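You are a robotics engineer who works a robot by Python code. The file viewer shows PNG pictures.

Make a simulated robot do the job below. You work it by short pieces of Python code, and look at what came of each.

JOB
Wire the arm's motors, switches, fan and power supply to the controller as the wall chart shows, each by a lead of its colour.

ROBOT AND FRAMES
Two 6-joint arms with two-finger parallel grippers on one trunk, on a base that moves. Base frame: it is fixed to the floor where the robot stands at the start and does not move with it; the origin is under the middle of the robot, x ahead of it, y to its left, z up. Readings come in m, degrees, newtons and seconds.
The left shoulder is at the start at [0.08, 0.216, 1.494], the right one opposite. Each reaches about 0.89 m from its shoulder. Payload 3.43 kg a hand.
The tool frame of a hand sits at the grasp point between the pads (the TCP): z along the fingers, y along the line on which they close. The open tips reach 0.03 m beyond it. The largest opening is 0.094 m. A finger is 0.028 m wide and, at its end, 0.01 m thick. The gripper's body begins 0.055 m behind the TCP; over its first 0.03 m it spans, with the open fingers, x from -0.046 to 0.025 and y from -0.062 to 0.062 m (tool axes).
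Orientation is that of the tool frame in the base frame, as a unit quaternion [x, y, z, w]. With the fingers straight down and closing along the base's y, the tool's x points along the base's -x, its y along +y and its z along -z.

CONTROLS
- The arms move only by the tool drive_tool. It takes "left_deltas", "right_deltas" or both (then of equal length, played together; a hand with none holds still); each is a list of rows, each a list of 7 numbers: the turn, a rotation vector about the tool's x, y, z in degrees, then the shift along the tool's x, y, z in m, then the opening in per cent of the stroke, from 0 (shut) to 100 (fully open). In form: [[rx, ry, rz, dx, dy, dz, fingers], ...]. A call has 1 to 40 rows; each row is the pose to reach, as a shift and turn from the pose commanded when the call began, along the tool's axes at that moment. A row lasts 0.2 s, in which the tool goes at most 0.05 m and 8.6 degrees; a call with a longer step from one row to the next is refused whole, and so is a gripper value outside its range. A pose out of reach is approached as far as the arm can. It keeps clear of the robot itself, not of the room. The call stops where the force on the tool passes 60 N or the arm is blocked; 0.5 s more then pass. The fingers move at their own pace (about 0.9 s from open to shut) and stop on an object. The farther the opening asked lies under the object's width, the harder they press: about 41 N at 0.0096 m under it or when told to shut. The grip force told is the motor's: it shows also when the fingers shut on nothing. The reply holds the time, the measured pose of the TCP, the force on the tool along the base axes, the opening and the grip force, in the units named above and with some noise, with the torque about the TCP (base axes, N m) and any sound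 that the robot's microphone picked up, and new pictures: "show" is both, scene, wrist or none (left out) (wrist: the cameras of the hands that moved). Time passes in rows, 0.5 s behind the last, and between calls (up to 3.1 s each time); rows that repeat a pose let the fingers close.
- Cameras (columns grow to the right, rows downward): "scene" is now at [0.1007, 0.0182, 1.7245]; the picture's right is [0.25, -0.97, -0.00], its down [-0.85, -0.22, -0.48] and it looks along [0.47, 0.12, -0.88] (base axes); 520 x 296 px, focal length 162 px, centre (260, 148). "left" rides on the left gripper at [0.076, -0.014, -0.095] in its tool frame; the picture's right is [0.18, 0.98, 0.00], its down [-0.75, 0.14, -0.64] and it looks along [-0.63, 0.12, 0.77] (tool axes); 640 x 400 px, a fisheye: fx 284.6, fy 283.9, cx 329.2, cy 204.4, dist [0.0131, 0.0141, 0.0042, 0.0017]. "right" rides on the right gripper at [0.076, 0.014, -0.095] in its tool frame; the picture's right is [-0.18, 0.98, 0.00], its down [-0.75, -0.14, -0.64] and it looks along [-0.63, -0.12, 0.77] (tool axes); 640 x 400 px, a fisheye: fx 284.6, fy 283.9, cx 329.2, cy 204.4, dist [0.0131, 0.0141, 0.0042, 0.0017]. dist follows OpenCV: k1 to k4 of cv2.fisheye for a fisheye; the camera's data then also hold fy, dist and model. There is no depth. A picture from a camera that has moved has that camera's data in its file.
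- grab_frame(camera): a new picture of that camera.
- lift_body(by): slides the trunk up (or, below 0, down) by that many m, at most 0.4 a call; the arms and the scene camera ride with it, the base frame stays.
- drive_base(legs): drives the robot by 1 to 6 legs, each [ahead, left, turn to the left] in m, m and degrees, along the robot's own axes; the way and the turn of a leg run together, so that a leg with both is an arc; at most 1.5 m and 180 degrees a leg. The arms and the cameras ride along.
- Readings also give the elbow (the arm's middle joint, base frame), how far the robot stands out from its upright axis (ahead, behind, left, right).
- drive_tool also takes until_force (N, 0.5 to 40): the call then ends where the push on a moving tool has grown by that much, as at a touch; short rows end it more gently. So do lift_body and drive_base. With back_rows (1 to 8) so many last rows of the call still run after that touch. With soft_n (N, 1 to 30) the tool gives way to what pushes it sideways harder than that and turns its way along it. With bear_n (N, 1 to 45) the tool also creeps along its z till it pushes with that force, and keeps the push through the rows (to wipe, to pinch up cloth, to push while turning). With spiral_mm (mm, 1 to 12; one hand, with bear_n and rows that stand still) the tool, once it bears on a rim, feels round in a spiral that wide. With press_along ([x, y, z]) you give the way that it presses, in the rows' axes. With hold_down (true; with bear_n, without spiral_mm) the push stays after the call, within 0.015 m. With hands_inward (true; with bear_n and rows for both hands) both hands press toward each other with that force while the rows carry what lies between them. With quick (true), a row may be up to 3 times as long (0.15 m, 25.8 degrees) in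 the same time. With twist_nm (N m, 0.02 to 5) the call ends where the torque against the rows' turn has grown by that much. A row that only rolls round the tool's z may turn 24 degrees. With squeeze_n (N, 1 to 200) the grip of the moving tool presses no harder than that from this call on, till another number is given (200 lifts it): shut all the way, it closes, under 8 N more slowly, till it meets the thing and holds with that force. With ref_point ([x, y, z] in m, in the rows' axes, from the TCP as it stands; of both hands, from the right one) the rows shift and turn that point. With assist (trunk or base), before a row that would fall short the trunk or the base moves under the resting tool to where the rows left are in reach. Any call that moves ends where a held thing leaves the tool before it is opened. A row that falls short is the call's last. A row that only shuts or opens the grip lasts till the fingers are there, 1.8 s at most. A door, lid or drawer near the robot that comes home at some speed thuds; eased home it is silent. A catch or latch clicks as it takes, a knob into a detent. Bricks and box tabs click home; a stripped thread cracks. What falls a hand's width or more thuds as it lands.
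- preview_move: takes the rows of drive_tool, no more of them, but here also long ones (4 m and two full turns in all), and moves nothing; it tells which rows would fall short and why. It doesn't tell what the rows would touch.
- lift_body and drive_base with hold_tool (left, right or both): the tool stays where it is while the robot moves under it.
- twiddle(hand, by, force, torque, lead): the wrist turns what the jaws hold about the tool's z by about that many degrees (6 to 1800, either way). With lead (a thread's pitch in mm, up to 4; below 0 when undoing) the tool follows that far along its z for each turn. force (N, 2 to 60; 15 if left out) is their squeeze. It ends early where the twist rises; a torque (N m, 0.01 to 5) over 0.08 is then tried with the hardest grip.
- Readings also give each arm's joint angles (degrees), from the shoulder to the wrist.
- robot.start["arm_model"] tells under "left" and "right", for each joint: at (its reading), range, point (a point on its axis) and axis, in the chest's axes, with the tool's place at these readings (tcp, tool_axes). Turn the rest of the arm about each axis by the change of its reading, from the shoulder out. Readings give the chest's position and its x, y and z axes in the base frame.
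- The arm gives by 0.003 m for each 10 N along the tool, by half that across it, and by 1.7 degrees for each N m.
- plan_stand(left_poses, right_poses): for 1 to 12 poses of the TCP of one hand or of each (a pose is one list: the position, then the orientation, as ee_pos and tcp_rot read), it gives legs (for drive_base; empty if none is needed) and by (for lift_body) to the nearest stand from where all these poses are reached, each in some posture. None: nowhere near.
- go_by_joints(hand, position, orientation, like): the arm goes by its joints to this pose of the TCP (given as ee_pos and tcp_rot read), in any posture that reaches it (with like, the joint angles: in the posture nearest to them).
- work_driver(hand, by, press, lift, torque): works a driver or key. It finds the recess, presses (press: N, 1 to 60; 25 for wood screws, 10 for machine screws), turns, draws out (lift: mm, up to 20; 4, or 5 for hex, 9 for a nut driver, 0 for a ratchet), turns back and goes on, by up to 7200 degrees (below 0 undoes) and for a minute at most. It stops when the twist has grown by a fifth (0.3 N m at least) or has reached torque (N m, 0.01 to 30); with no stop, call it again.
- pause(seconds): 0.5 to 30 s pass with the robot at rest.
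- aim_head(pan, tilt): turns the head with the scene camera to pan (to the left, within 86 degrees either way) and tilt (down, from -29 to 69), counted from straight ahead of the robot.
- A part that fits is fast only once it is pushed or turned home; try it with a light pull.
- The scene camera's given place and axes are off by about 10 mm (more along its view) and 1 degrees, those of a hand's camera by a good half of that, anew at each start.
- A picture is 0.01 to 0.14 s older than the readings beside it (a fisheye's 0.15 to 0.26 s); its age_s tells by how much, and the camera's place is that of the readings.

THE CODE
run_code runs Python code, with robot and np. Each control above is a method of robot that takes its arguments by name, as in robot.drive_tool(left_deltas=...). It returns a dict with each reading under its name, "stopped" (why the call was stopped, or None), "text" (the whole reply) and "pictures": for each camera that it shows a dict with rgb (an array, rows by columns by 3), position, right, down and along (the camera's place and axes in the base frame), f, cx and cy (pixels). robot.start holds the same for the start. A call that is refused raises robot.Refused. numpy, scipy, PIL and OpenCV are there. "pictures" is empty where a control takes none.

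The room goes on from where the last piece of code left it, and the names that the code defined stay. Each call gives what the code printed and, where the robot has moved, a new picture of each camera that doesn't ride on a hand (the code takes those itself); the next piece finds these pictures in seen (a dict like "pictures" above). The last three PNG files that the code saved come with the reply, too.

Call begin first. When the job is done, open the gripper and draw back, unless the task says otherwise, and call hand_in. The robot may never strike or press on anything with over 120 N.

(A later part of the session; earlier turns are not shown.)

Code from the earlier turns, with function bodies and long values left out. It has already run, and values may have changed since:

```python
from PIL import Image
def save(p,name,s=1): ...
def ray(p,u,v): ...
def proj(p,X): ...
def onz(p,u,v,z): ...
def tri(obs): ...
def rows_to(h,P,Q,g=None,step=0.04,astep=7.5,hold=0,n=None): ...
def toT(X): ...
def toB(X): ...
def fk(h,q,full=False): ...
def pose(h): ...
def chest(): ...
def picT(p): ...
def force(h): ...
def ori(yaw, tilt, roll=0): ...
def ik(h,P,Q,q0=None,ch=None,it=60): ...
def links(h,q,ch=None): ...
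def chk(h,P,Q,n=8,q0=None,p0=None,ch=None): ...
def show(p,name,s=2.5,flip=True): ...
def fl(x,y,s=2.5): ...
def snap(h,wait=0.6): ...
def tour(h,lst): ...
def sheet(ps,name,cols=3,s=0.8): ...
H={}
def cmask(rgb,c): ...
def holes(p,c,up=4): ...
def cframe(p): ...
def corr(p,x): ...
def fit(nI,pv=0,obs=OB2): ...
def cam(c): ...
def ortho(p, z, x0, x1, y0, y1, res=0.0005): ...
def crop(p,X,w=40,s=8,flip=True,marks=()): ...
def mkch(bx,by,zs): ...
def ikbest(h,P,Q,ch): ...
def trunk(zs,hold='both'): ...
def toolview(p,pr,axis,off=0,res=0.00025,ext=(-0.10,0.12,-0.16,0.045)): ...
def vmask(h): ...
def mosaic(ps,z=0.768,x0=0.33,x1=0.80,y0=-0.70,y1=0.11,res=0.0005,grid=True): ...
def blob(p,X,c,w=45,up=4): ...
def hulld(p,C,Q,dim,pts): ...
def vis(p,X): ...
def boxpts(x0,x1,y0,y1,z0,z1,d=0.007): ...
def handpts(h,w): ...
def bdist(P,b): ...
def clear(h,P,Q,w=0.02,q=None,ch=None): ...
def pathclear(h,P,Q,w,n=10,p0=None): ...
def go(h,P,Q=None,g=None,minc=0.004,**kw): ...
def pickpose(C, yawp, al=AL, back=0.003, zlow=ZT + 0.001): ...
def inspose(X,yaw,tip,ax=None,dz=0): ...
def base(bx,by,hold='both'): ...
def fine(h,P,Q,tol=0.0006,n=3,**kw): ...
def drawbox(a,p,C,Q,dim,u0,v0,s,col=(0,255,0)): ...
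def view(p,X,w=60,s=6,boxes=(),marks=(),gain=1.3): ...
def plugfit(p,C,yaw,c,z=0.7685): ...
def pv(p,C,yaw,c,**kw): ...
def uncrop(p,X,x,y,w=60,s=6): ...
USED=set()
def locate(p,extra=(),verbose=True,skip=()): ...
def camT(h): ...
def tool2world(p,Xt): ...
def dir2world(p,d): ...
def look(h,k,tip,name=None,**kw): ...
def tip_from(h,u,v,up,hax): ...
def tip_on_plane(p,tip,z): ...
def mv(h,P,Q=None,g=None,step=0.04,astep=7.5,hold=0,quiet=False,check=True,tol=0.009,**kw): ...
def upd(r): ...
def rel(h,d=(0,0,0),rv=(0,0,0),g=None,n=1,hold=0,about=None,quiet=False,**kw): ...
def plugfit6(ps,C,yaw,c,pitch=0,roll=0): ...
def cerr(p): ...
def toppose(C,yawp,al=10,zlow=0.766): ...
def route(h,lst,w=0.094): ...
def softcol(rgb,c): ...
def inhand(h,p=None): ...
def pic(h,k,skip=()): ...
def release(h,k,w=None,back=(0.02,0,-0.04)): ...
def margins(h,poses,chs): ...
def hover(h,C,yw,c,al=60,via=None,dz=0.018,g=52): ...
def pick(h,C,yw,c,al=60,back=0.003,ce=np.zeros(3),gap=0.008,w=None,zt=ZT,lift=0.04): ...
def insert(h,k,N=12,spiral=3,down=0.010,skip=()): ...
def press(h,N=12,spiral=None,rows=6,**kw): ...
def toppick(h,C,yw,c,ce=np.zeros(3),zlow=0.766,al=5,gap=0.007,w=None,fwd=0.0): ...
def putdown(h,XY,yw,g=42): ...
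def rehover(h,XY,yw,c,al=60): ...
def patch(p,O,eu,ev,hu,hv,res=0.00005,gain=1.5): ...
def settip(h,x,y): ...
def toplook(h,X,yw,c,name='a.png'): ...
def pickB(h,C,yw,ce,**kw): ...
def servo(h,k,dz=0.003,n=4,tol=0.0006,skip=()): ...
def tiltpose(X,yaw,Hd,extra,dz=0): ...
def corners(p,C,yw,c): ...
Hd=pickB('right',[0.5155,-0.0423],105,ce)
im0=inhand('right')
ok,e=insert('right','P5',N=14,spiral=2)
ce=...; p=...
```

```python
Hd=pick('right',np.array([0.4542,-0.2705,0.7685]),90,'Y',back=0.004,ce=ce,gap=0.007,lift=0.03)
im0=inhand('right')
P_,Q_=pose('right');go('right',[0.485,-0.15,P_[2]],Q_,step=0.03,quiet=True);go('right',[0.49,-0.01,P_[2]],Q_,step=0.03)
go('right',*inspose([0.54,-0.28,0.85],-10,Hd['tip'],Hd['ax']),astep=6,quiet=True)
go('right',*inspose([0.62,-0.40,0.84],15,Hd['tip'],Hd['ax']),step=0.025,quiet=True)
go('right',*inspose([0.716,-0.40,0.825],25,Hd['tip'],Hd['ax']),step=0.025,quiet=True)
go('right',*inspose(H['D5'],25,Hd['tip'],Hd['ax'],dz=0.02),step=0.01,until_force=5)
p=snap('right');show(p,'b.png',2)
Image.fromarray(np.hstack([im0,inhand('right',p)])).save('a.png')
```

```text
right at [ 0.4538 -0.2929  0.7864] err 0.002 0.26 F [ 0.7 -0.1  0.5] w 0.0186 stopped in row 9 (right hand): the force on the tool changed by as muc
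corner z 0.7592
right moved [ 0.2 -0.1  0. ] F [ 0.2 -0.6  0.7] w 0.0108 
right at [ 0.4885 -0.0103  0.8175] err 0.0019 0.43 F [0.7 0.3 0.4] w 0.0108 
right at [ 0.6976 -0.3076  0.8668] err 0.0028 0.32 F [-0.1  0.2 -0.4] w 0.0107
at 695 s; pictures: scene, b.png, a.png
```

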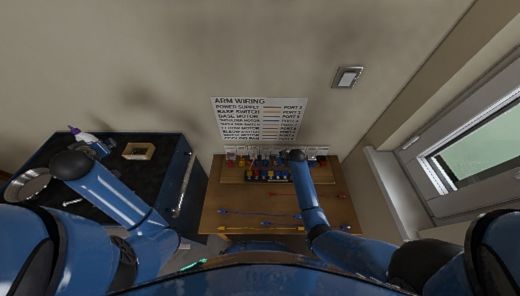

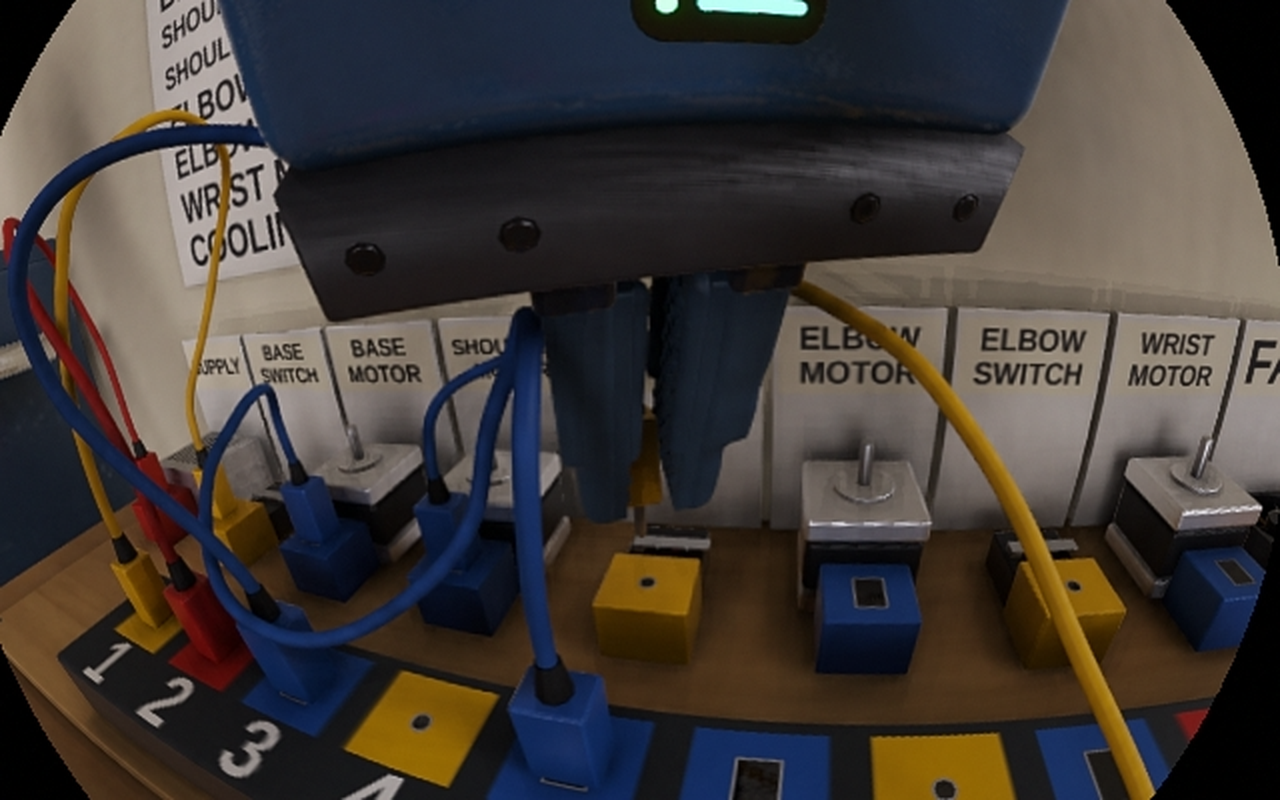

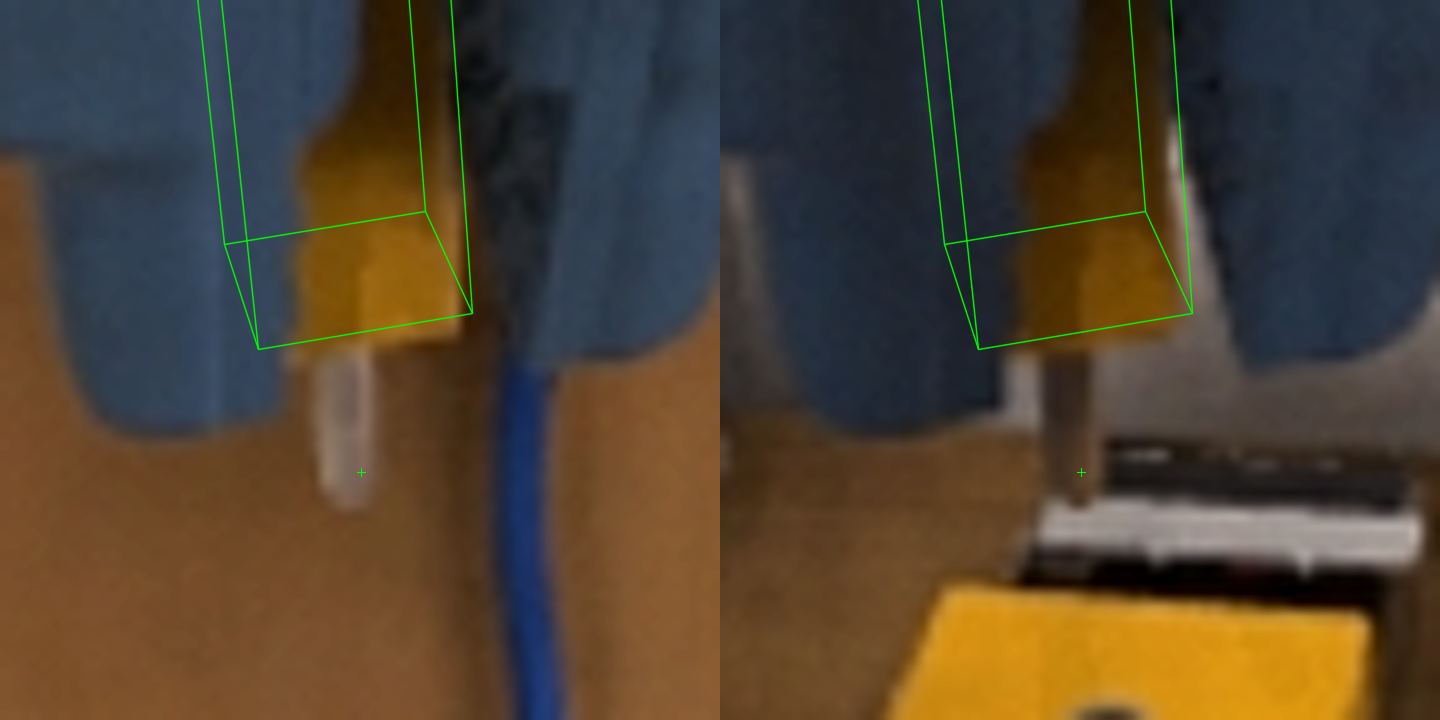

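```python
settip('right',353,505)
ok,e=insert('right','D5',N=12,spiral=3)
if ok:
    rel('right',g=22,hold=3);USED.add('D5')
    rel('right',[-0.018,-0.008,0.03],n=4,until_force=5)
    rel('right',[-0.02,-0.04,0.05],n=4,until_force=5)
    p0=snap('right')
    go('right',[0.60,-0.42,0.94],ori(10,25),step=0.02,until_force=5)
    go('right',[0.52,-0.40,0.92],ori(0,10),g=100,quiet=True)
    pA=locate(snap('right'));sheet([p0,pA],'b.png',1,2)
```

```text
tip [0.0076 0.0007 0.055 ]
locate ['P4', 'D5', 'D7', 'D6', 'D8'] shift [-1.4  1.1 -0.6] rot [-0.04 -0.03 -0.03] res 0.29
  tip-hole [-2.6 -0.  20. ]
  tip-hole [-0.  -1.   9.1]
  tip-hole [0.4 0.3 3.6]
tip-hole [0.4 0.2 3.1]
right moved [ 2.1  1.7 -7.9] F [-0.2 -1.   3.6] w 0.0107 
tip-hole [-0.2  0.1 -4.5]
   >> heard: snap
press moved [ -3.6  -2.4 -10. ] F [-1.6 -0.5  3.8] w 0.0107 stopped in row 6 (right hand): it sank and bears again, or is held from two sides; the com
tip-hole [ -0.1   0.3 -13.7]
SNAP
right moved [ 1.2 -0.2 -0.3] F [-0.7 -0.1  0.2] w 0.0207 
right moved [-18.7  -7.8  30.9] F [-0.2 -0.4 -0.1] w 0.0207 
right moved [-19.5 -39.5  48.4] F [-0.1  0.5  0.5] w 0.0207 
right at [ 0.5981 -0.4207  0.9401] err 0.002 0.49 F [ 0.1 -0.2 -0.9] w 0.0207 
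locate ['P4', 'P7', 'P9', 'P6'] shift [ 0.6 -0.4 -0.7] rot [ 0.02 -0.02  0.05] res 0.08
at 718 s; pictures: scene, a.png, b.png
```

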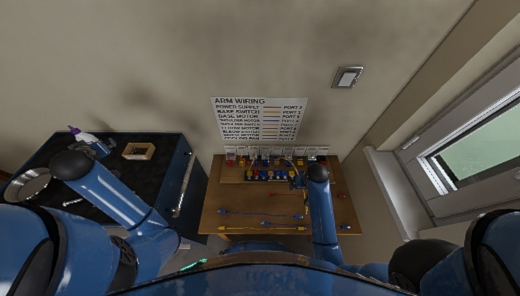

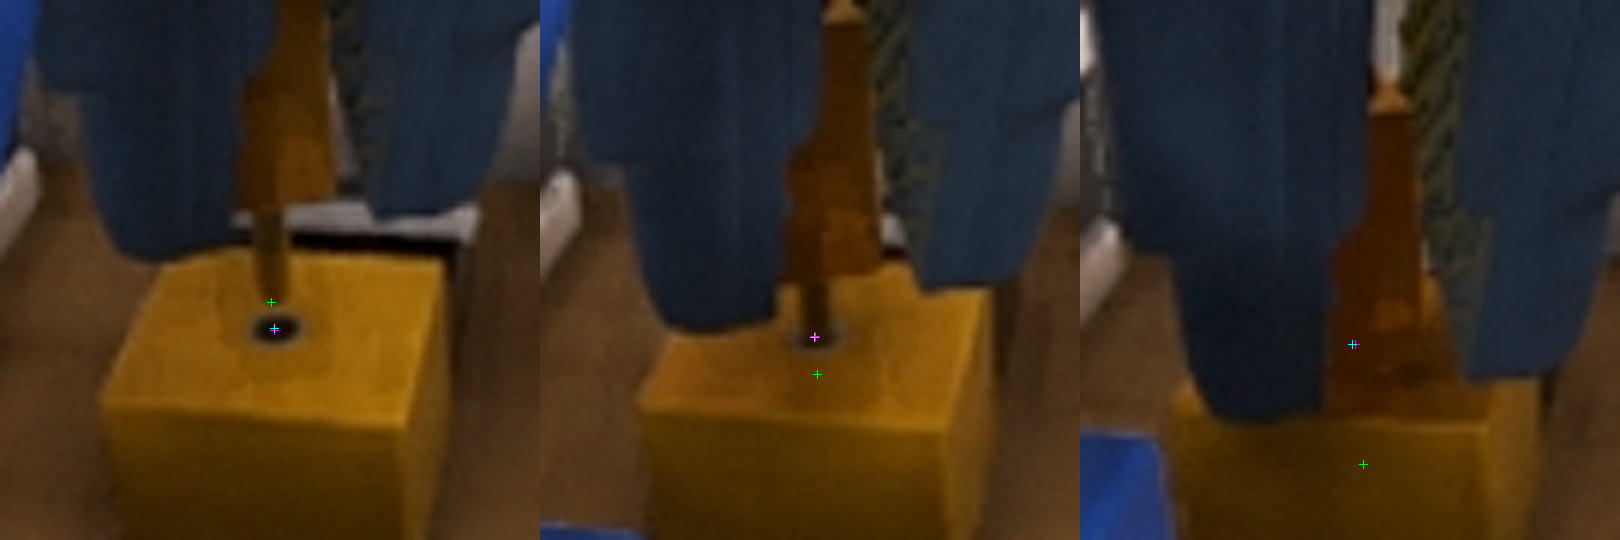

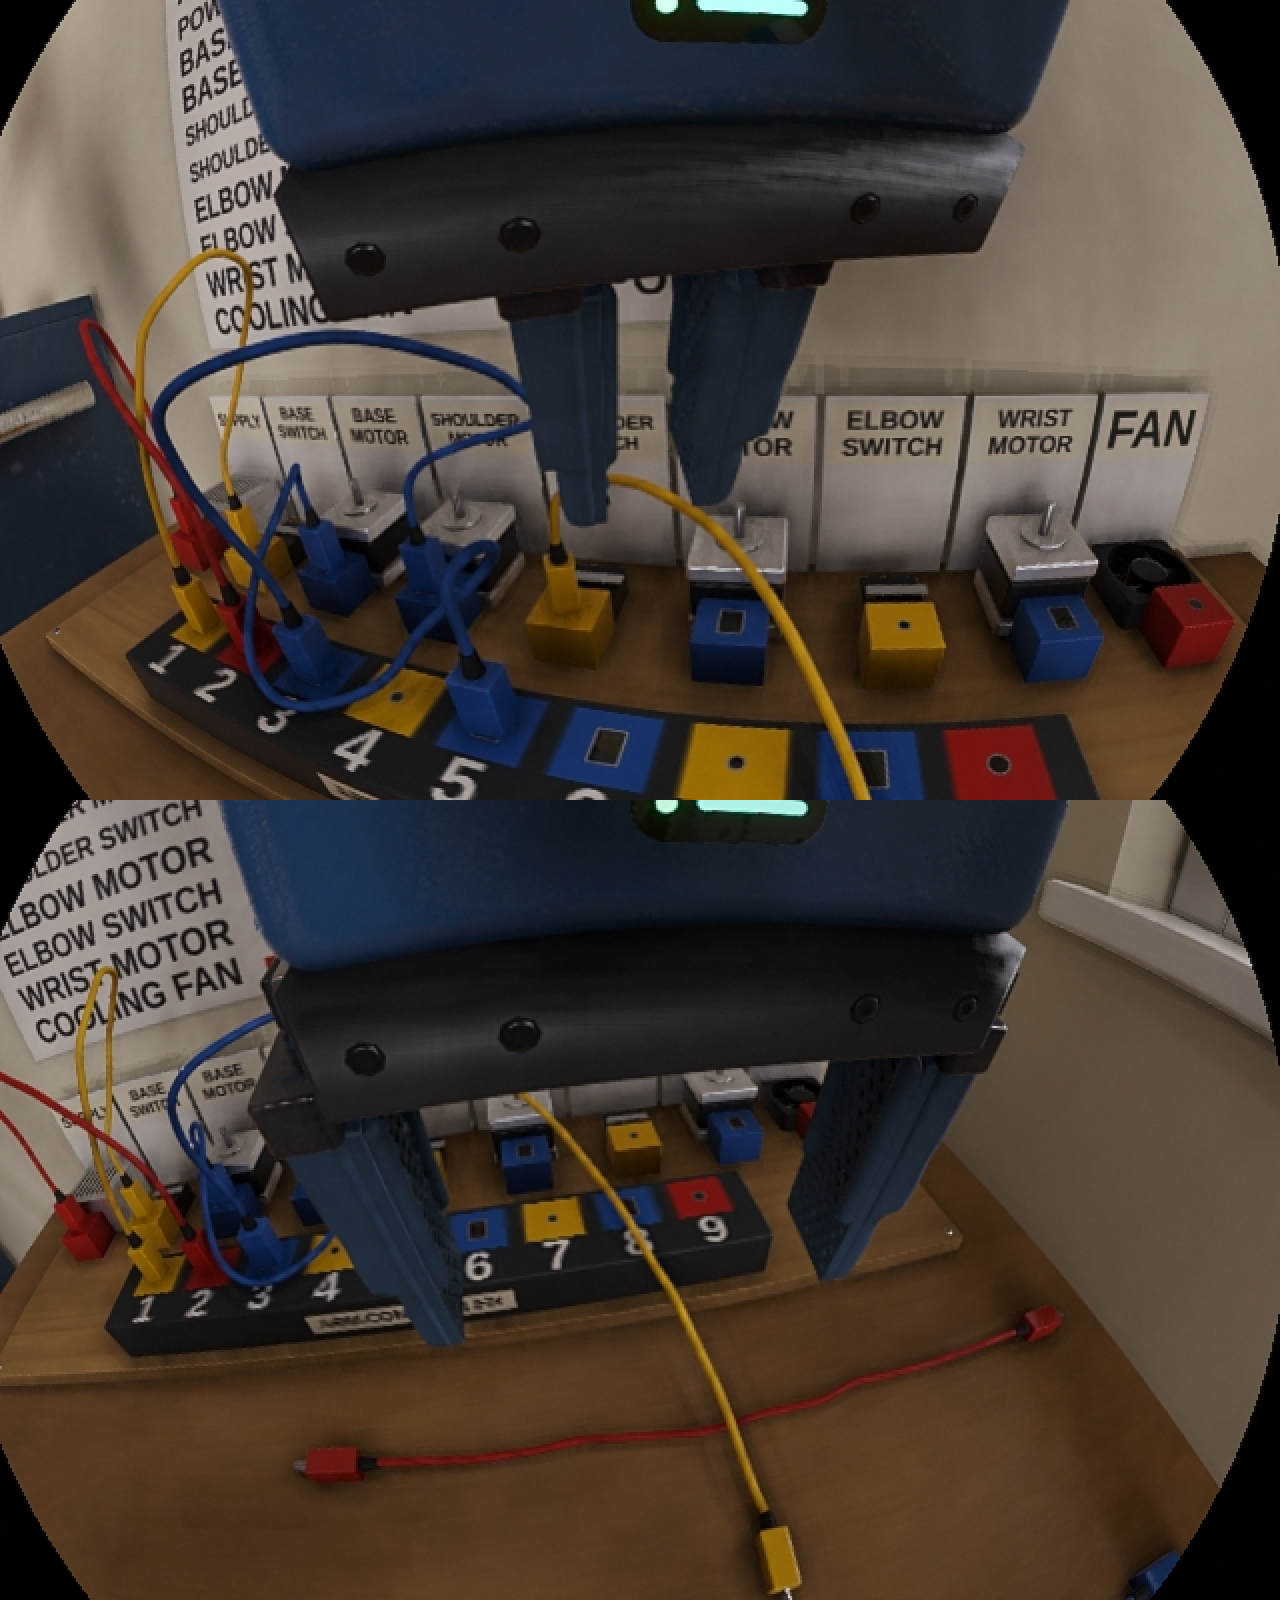

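```python
X=onz(pA,*fl(779,1558-800,2),0.7685);C,yw=plugfit(pA,X,-175,'Y')
trunk(1.44)
p,C,yw,ce=toplook('right',C,yw,'Y');print(ce)
```

```text
plug [ 0.4659 -0.4424  0.7685] -171.9 res 1.41
trunk None [ 0.1199 -0.2009  1.4402] [0.5411 0.3817 1.166 ] [ 0.5226 -0.3976  0.9194]
no holes
plug [ 0.4667 -0.4413  0.7685] -183.9 res 0.98
[ 0.0013 -0.0002  0.0006]
at 721 s; pictures: scene, a.png
```

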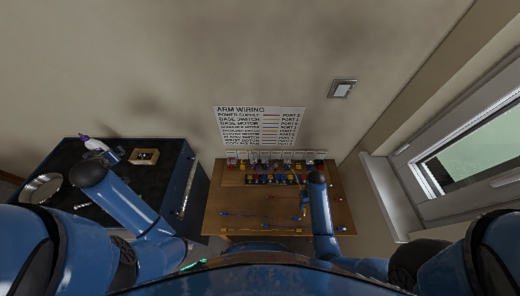

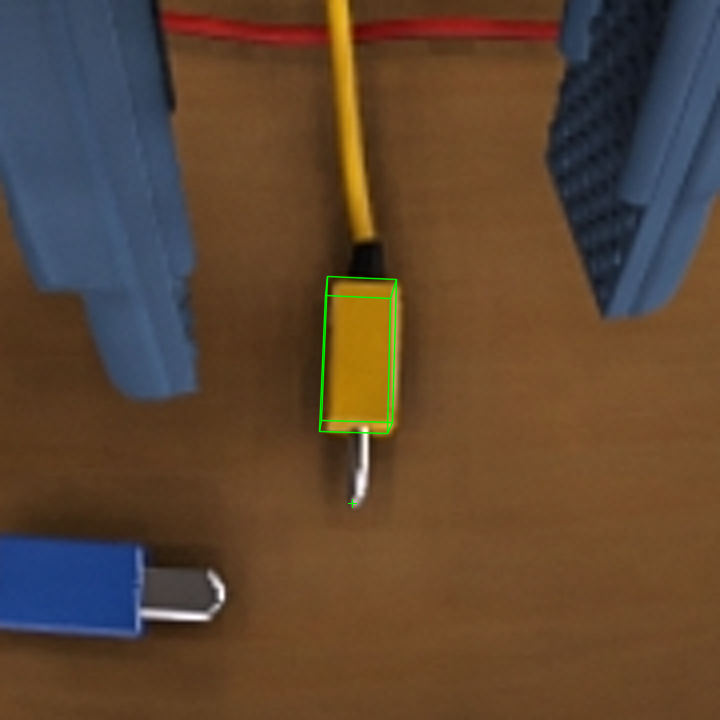

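```python
toppick('right',C,176,'Y',ce,zlow=0.765)
for P,Q in [([0.465,-0.34,0.845],ori(-35,0)),([0.475,-0.26,0.84],ori(-70,0))]:
    go('right',P,Q,step=0.03,quiet=True)
putdown('right',[0.485,-0.225],95,g=44)
p,C,yw,ce=rehover('right',[0.485,-0.225],100,'Y');show(p,'b.png',2)
```

```text
right at [ 0.4691 -0.4413  0.7939] err 0.0016 0.2 F [-0.   0.1  0.2] w 0.019 
dz -0.0022
right moved [-0.6  0.1 -0.3] F [-0.3 -0.  -0.7] w 0.0104 
right moved [-0.6 -0.3 -7.2] F [-0.9  0.3  0.9] w 0.0104 stopped in row 5 (right hand): the force on the tool changed by as muc
down -0.0001
no holes
plug [ 0.4857 -0.2229  0.7685] 120.5 res 1.49
ce [ 0.0005 -0.0016  0.    ]
at 740 s; pictures: scene, a.png, b.png
```

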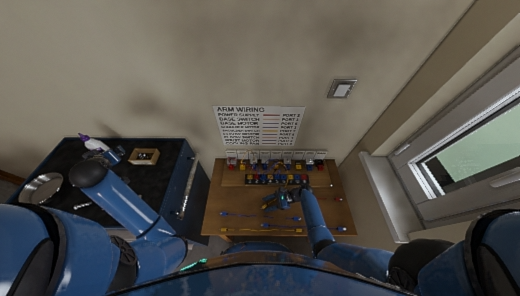

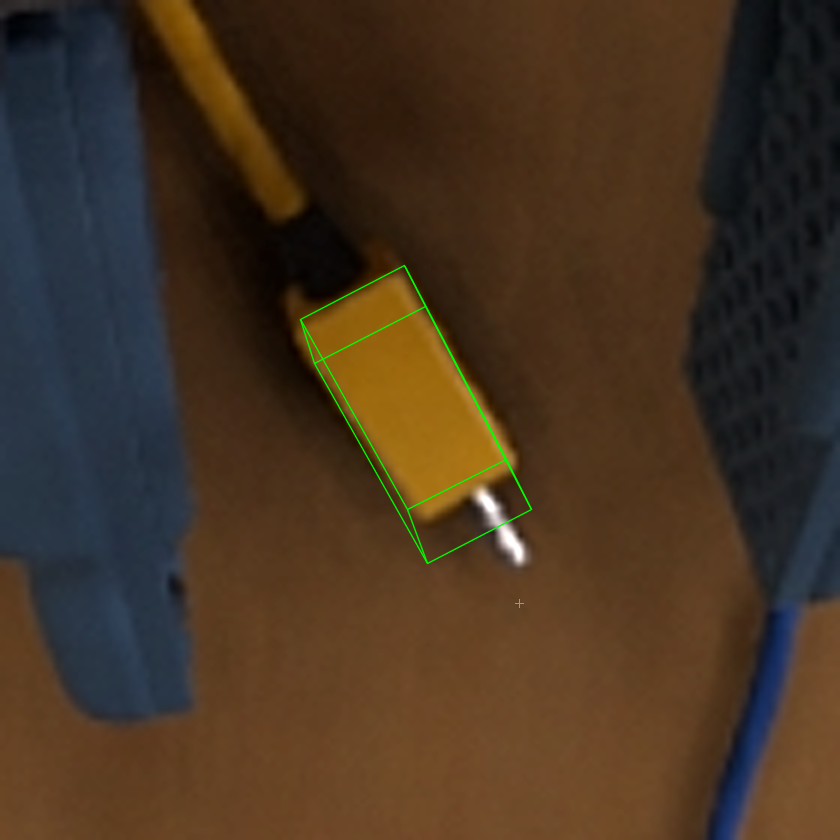

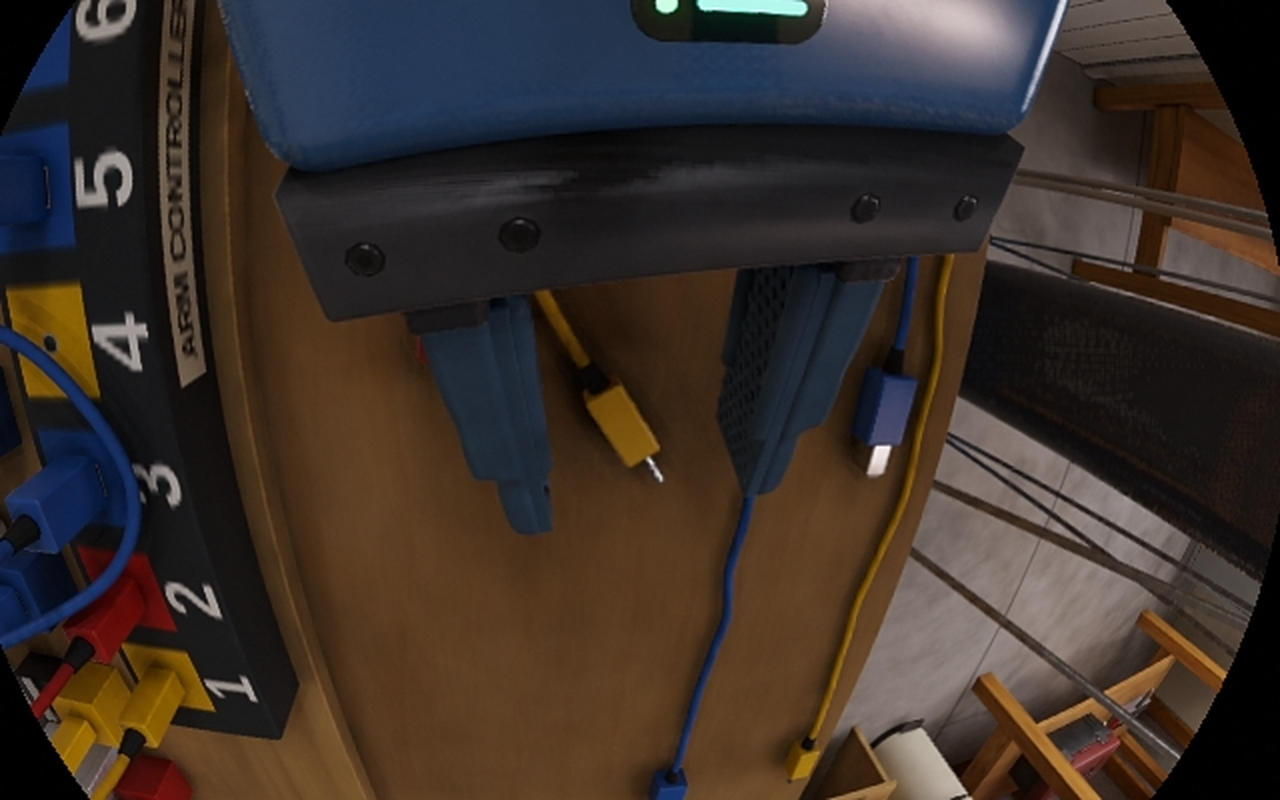

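```python
def bycorners(p,ctr,pts,w=70,s=6,z=0.7737):
    cs=np.array([onz(p,*uncrop(p,ctr,x,y,w,s),z) for x,y in pts]);C=cs.mean(0);C[2]=0.7685
    d=cs[2]+cs[3]-cs[0]-cs[1];yw=np.degrees(np.arctan2(d[1],d[0]));print('corners',C,round(yw,1),'len',round(np.linalg.norm(d)/2,4));return C,yw
C,yw=bycorners(p,C,[(308,325),(400,280),(515,462),(423,518)])
Pp,Qp=pickpose(C,yw-3);print(clear('right',Pp,Qp,0.02))
go('right',Pp+[0,0,0.018],Qp,quiet=True)
Hd=pick('right',C,yw-3,'Y',back=0.004,ce=ce)
im0=inhand('right')
trunk(1.39)
go('right',*inspose([0.56,-0.36,0.85],-10,Hd['tip'],Hd['ax']),astep=6,quiet=True)
go('right',*inspose(H['P7'],0,Hd['tip'],Hd['ax'],dz=0.022),step=0.015,until_force=5)
p=snap('right');show(p,'b.png',2)
Image.fromarray(np.hstack([im0,inhand('right',p)])).save('a.png')
```

```text
corners [ 0.4872 -0.2269  0.7685] 123.3 len 0.024
[(0.001, 'finger', 'table'), (0.0168, 'body', 'table'), (0.031, 'wrist', 'ctrl'), (0.109, 'cam', 'ctrl')]
right at [ 0.4982 -0.2435  0.7868] err 0.0027 0.08 F [-0.4 -0.2  0.7] w 0.0197 stopped in row 8 (right hand): the force on the tool changed by as muc
corner z 0.7597
right moved [-0.8 -1.1  0.2] F [0.1 0.3 2. ] w 0.0108 
trunk None [ 0.1206 -0.2008  1.3918] [0.5422 0.3817 1.1666] [ 0.4978 -0.2448  0.8279]
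right at [ 0.6285 -0.3773  0.8736] err 0.0019 0.18 F [-0.7 -0.4 -0.1] w 0.0106
at 758 s; pictures: scene, b.png, a.png
```

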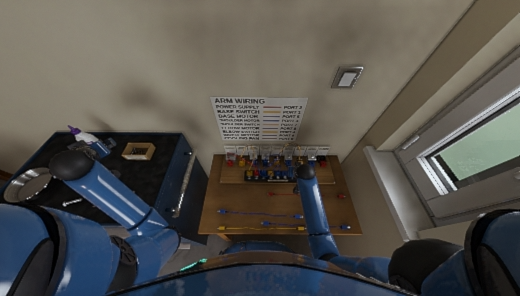

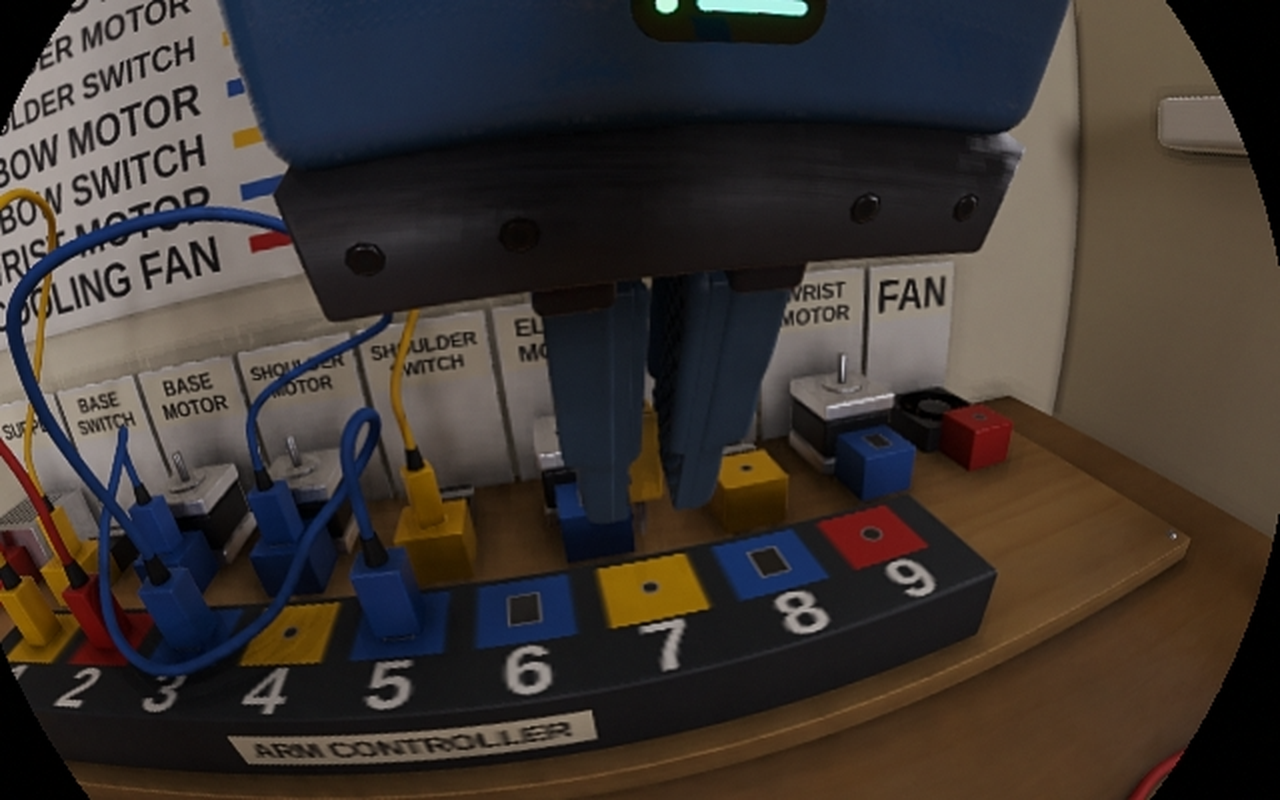

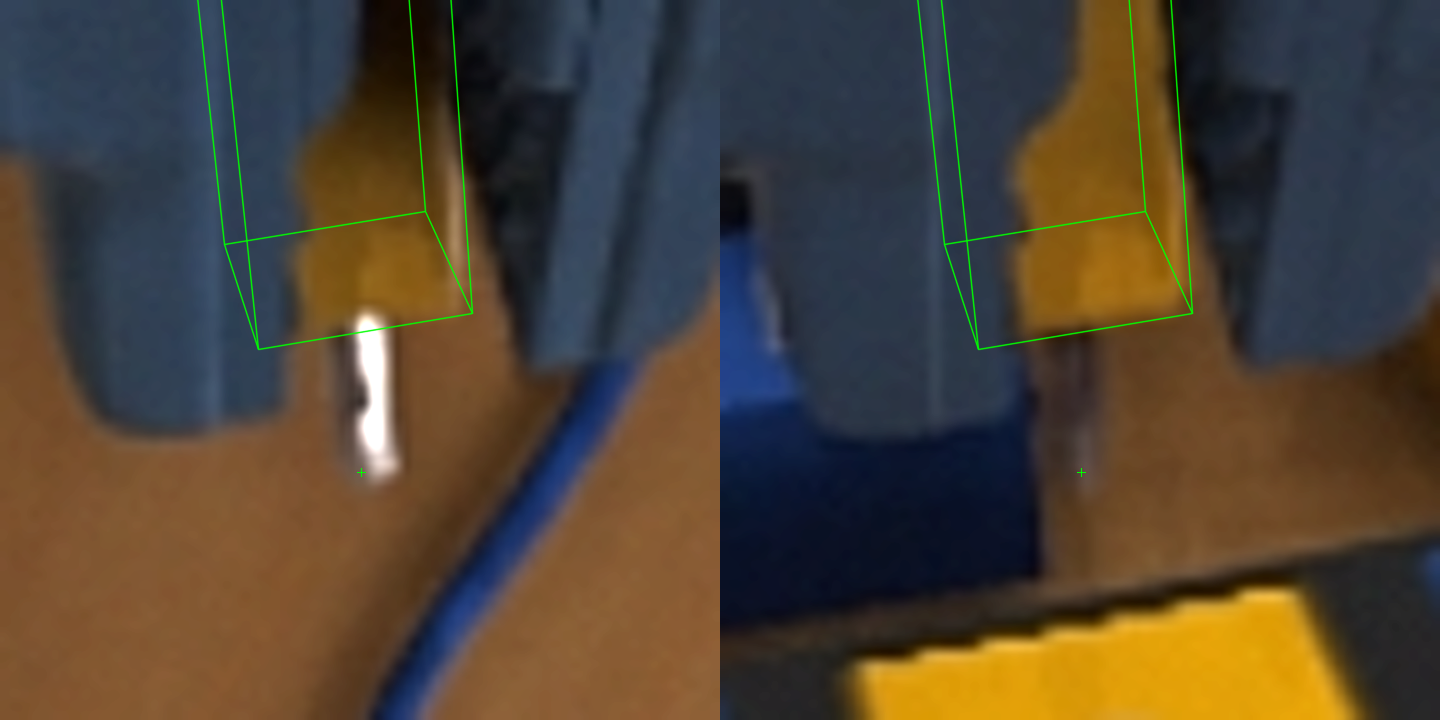

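```python
settip('right',362,487)
ok,e=insert('right','P7',N=12,spiral=3)
def leave(k,g=22):
    rel('right',g=g,hold=3);USED.add(k)
    rel('right',[-0.02,0,0.025],n=4,until_force=5)
    rel('right',[-0.06,-0.005,0.02],n=4,until_force=5)
if ok:
    leave('P7')
    go('right',[0.52,-0.42,0.92],ori(0,35))
    rel('right',g=100,hold=2,quiet=True)
    go('right',[0.55,-0.53,0.93],ori(-12,35),quiet=True)
    pB=locate(snap('right'));show(pB,'b.png',2.5)
```

```text
tip [0.007  0.0001 0.054 ]
locate ['P4', 'P7', 'D7', 'P9', 'D9', 'P6', 'P8', 'D8'] shift [-1.2 -0.   0.3] rot [-0.05  0.02  0.12] res 0.37
  tip-hole [ 0.9  0.9 20.8]
  tip-hole [-0.1  0.   9.4]
  tip-hole [0.2 0.1 2.7]
tip-hole [-0.   0.1  2.9]
right moved [ -0.1   0.6 -10. ] F [ 2.1 -0.7  3.2] w 0.0106 
tip-hole [ 1.  -0.  -5.4]
   >> heard: snap
press moved [ 0.7  0.6 -8.1] F [-1.4  0.2  1.5] w 0.0106 stopped in row 6 (right hand): it sank and bears again, or is held from two sides; the com
tip-hole [  1.   -0.1 -14.6]
SNAP
right moved [ 0.9 -0.2 -1.1] F [0. 0. 0.] w 0.0206 
right moved [-21.8  -0.8  24.9] F [-0.3  1.5  0.6] w 0.0206 
right moved [-60.2  -4.8  22.6] F [-0.1 -0.2 -0.3] w 0.0206 
right at [ 0.5208 -0.4199  0.9192] err 0.0011 0.28 F [ 0.8 -0.1  1.1] w 0.0206 
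locate ['P9', 'P6', 'P8'] shift [ 0.5  0.2 -0.2] rot [-0.01 -0.04  0.04] res 0.09
at 779 s; pictures: scene, a.png, b.png
```

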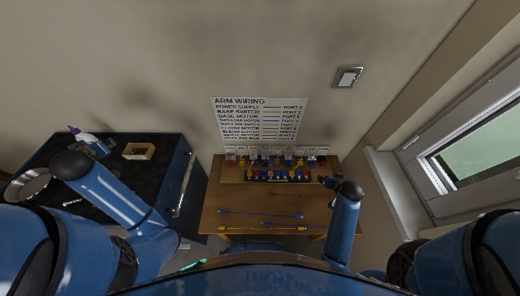

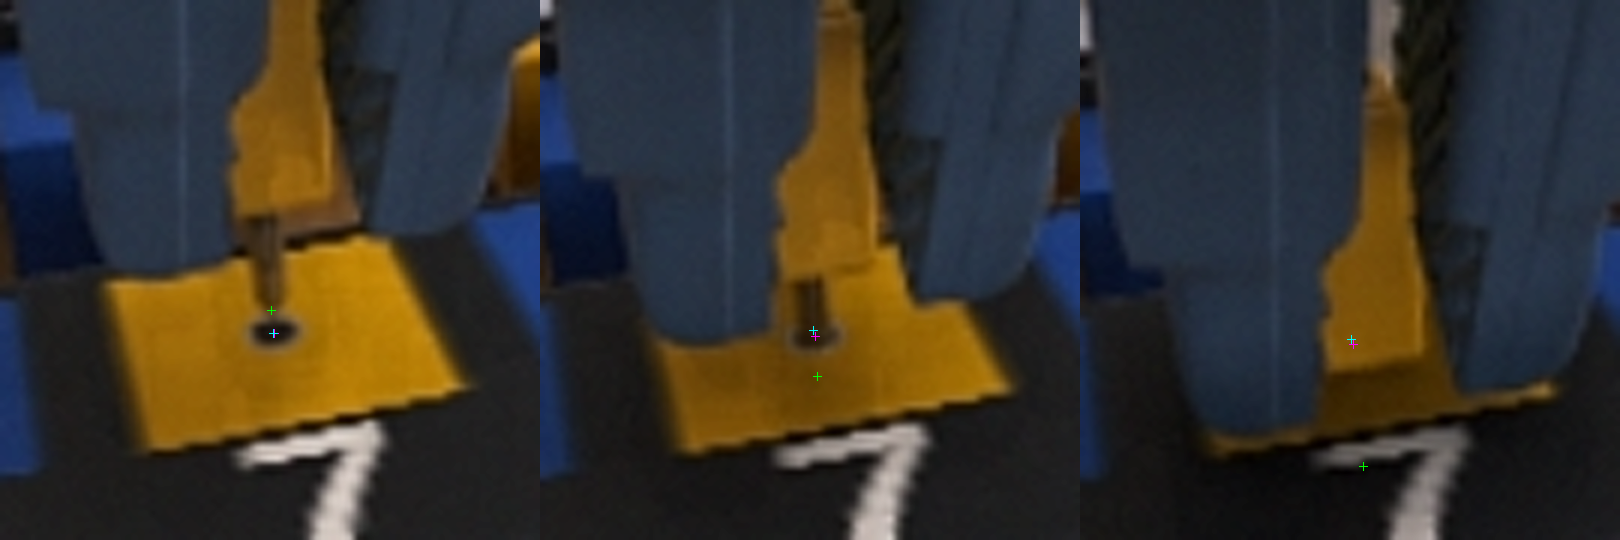

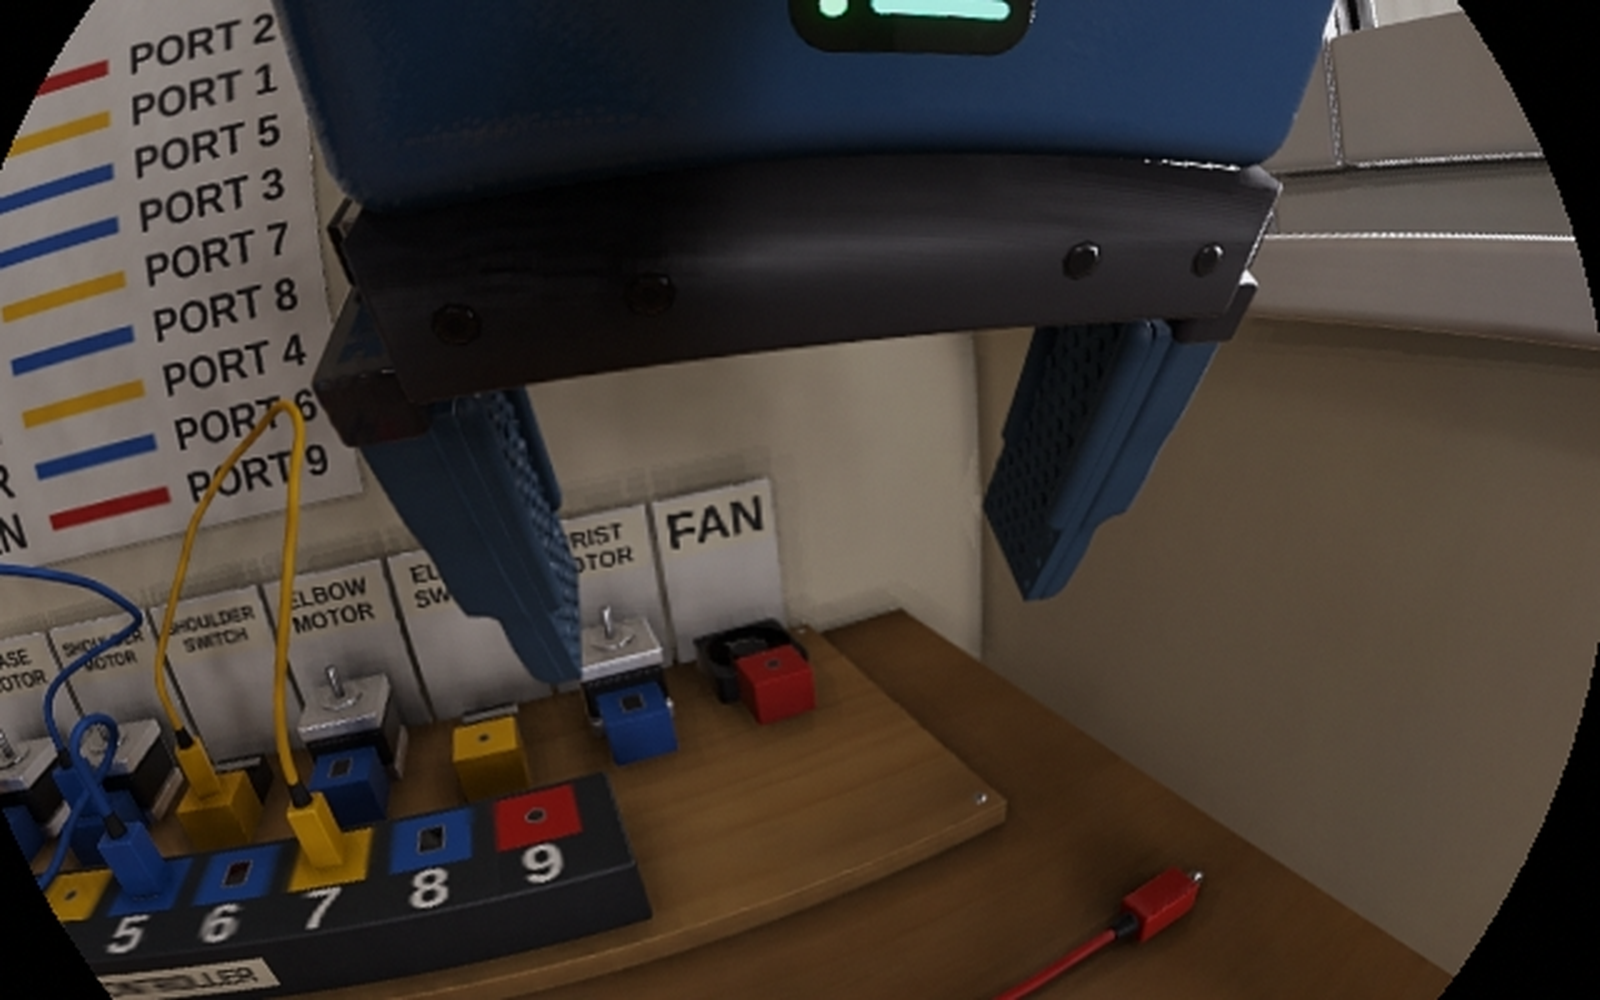

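```python
p,C,yw,ce=hover('right',[0.443,-0.01],88,'B',via=[([0.50,-0.35,0.91],ori(0,20)),([0.47,-0.14,0.88],ori(-55,-15))],g=55)
```

```text
no holes
plug [ 0.4433 -0.0033  0.7685] 88.1 res 0.79
ce [0.0009 0.0006 0.0001]
at 786 s; pictures: scene, a.png
```

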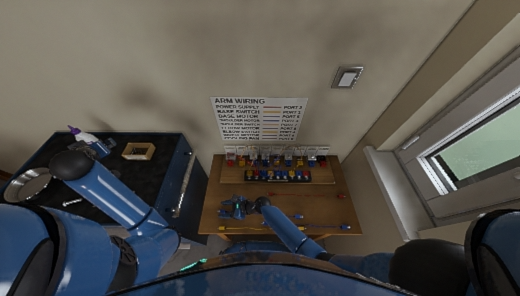

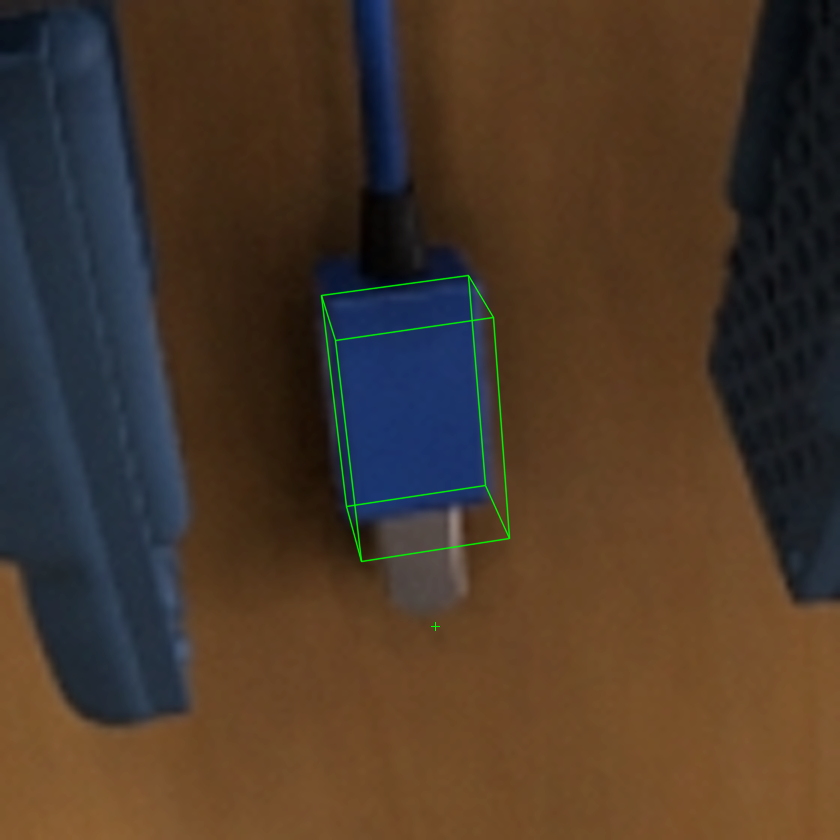

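```python
C,yw=bycorners(p,C,[(328,305),(485,290),(498,502),(345,522)])
path=lambda Hd:[inspose([0.53,-0.10,0.87],-25,Hd['tip'],Hd['ax']),inspose([0.57,-0.30,0.92],-5,Hd['tip'],Hd['ax']),inspose([0.61,-0.47,0.89],0,Hd['tip'],Hd['ax']),inspose([0.718,-0.48,0.83],0.6,Hd['tip'],Hd['ax'])]
Hd=pickB('right',C,88,ce)
im0=inhand('right')
assert route('right',path(Hd),0.016)
for P,Q in path(Hd): go('right',P,Q,astep=6,step=0.03,quiet=True)
p0=snap('right')
go('right',*inspose(H['D6'],0.6,Hd['tip'],Hd['ax'],dz=0.02),step=0.01,until_force=5)
p=snap('right');sheet([p0,p],'b.png',1,2)
Image.fromarray(np.hstack([im0,inhand('right',p)])).save('a.png')
```

```text
corners [ 0.4439 -0.0069  0.7685] 86.7 len 0.0243
right at [ 0.4416 -0.0307  0.788 ] err 0.0035 0.31 F [-0.9 -0.8  1.9] w 0.0245 stopped in row 9 (right hand): the force on the tool changed by as muc
corner z 0.7609
right moved [ 0.2 -0.1 -0.1] F [0.6 0.3 0.7] w 0.0147 
[ 0.511 -0.091  0.92 ] [ -59.   12.    0.   94.  -30. -101.   77.] 0.0001 13.8 (0.043, 'finger', 'table')
[ 0.549 -0.298  0.97 ] [-27.  -9.   0. 127. -15. -93.  28.] 0.0 14.3 (0.1224, 'finger', 'ctrl')
[ 0.589 -0.47   0.94 ] [ 11.  -8.   0. 121.   5. -83. -10.] 0.0 19.3 (0.1066, 'finger', 'ctrl')
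[ 0.697 -0.48   0.88 ] [ 10.   7.   0.  94.   5. -71. -10.] 0.0002 28.8 (0.0406, 'finger', 'S8')
right at [ 0.5056 -0.0856  0.9125] err 0.0112 10.24 F [ 0.3  0.4 -0.6] w 0.0147 
["right hand out of reach, approached as far as the arm can: row 17 (row 17: the arm would meet the robot's body; short by 0.005 m and 4.0 degrees)"]
Traceback (most recent call last):
  File "code96", line 7, in <module>
    for P,Q in path(Hd): go('right',P,Q,astep=6,step=0.03,quiet=True)
                         ~~^^^^^^^^^^^^^^^^^^^^^^^^^^^^^^^^^^^^^^^^^^
  File "code24", line 43, in go
    return mv(h,P,Q,g,**kw)
  File "code35", line 17, in mv
    print([l for l in r['text'].split('\n') if 'reach' in l or 'stopped' in l]); raise RuntimeError('move fell short')
                                                                                 ^^^^^^^^^^^^^^^^^^^^^^^^^^^^^^^^^^^^^
RuntimeError: move fell short
at 797 s; pictures: scene
```

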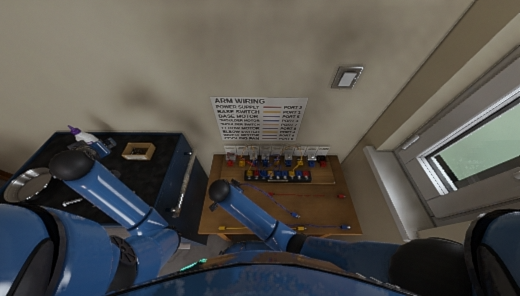

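```python
go('right',*inspose([0.57,-0.20,0.90],-8,Hd['tip'],Hd['ax']),astep=6,step=0.03)
for P,Q in path(Hd)[1:]: go('right',P,Q,astep=6,step=0.03,quiet=True)
p0=snap('right')
go('right',*inspose(H['D6'],0.6,Hd['tip'],Hd['ax'],dz=0.02),step=0.01,until_force=5)
p=snap('right');sheet([p0,p],'b.png',1,2)
Image.fromarray(np.hstack([im0,inhand('right',p)])).save('a.png')
```

```text
right at [ 0.5494 -0.1981  0.9506] err 0.001 0.23 F [-0.1 -0.1 -0.5] w 0.0147 
right at [ 0.7001 -0.3697  0.8674] err 0.002 0.3 F [-0.3  0.5  0.1] w 0.0147
at 810 s; pictures: scene, b.png, a.png
```

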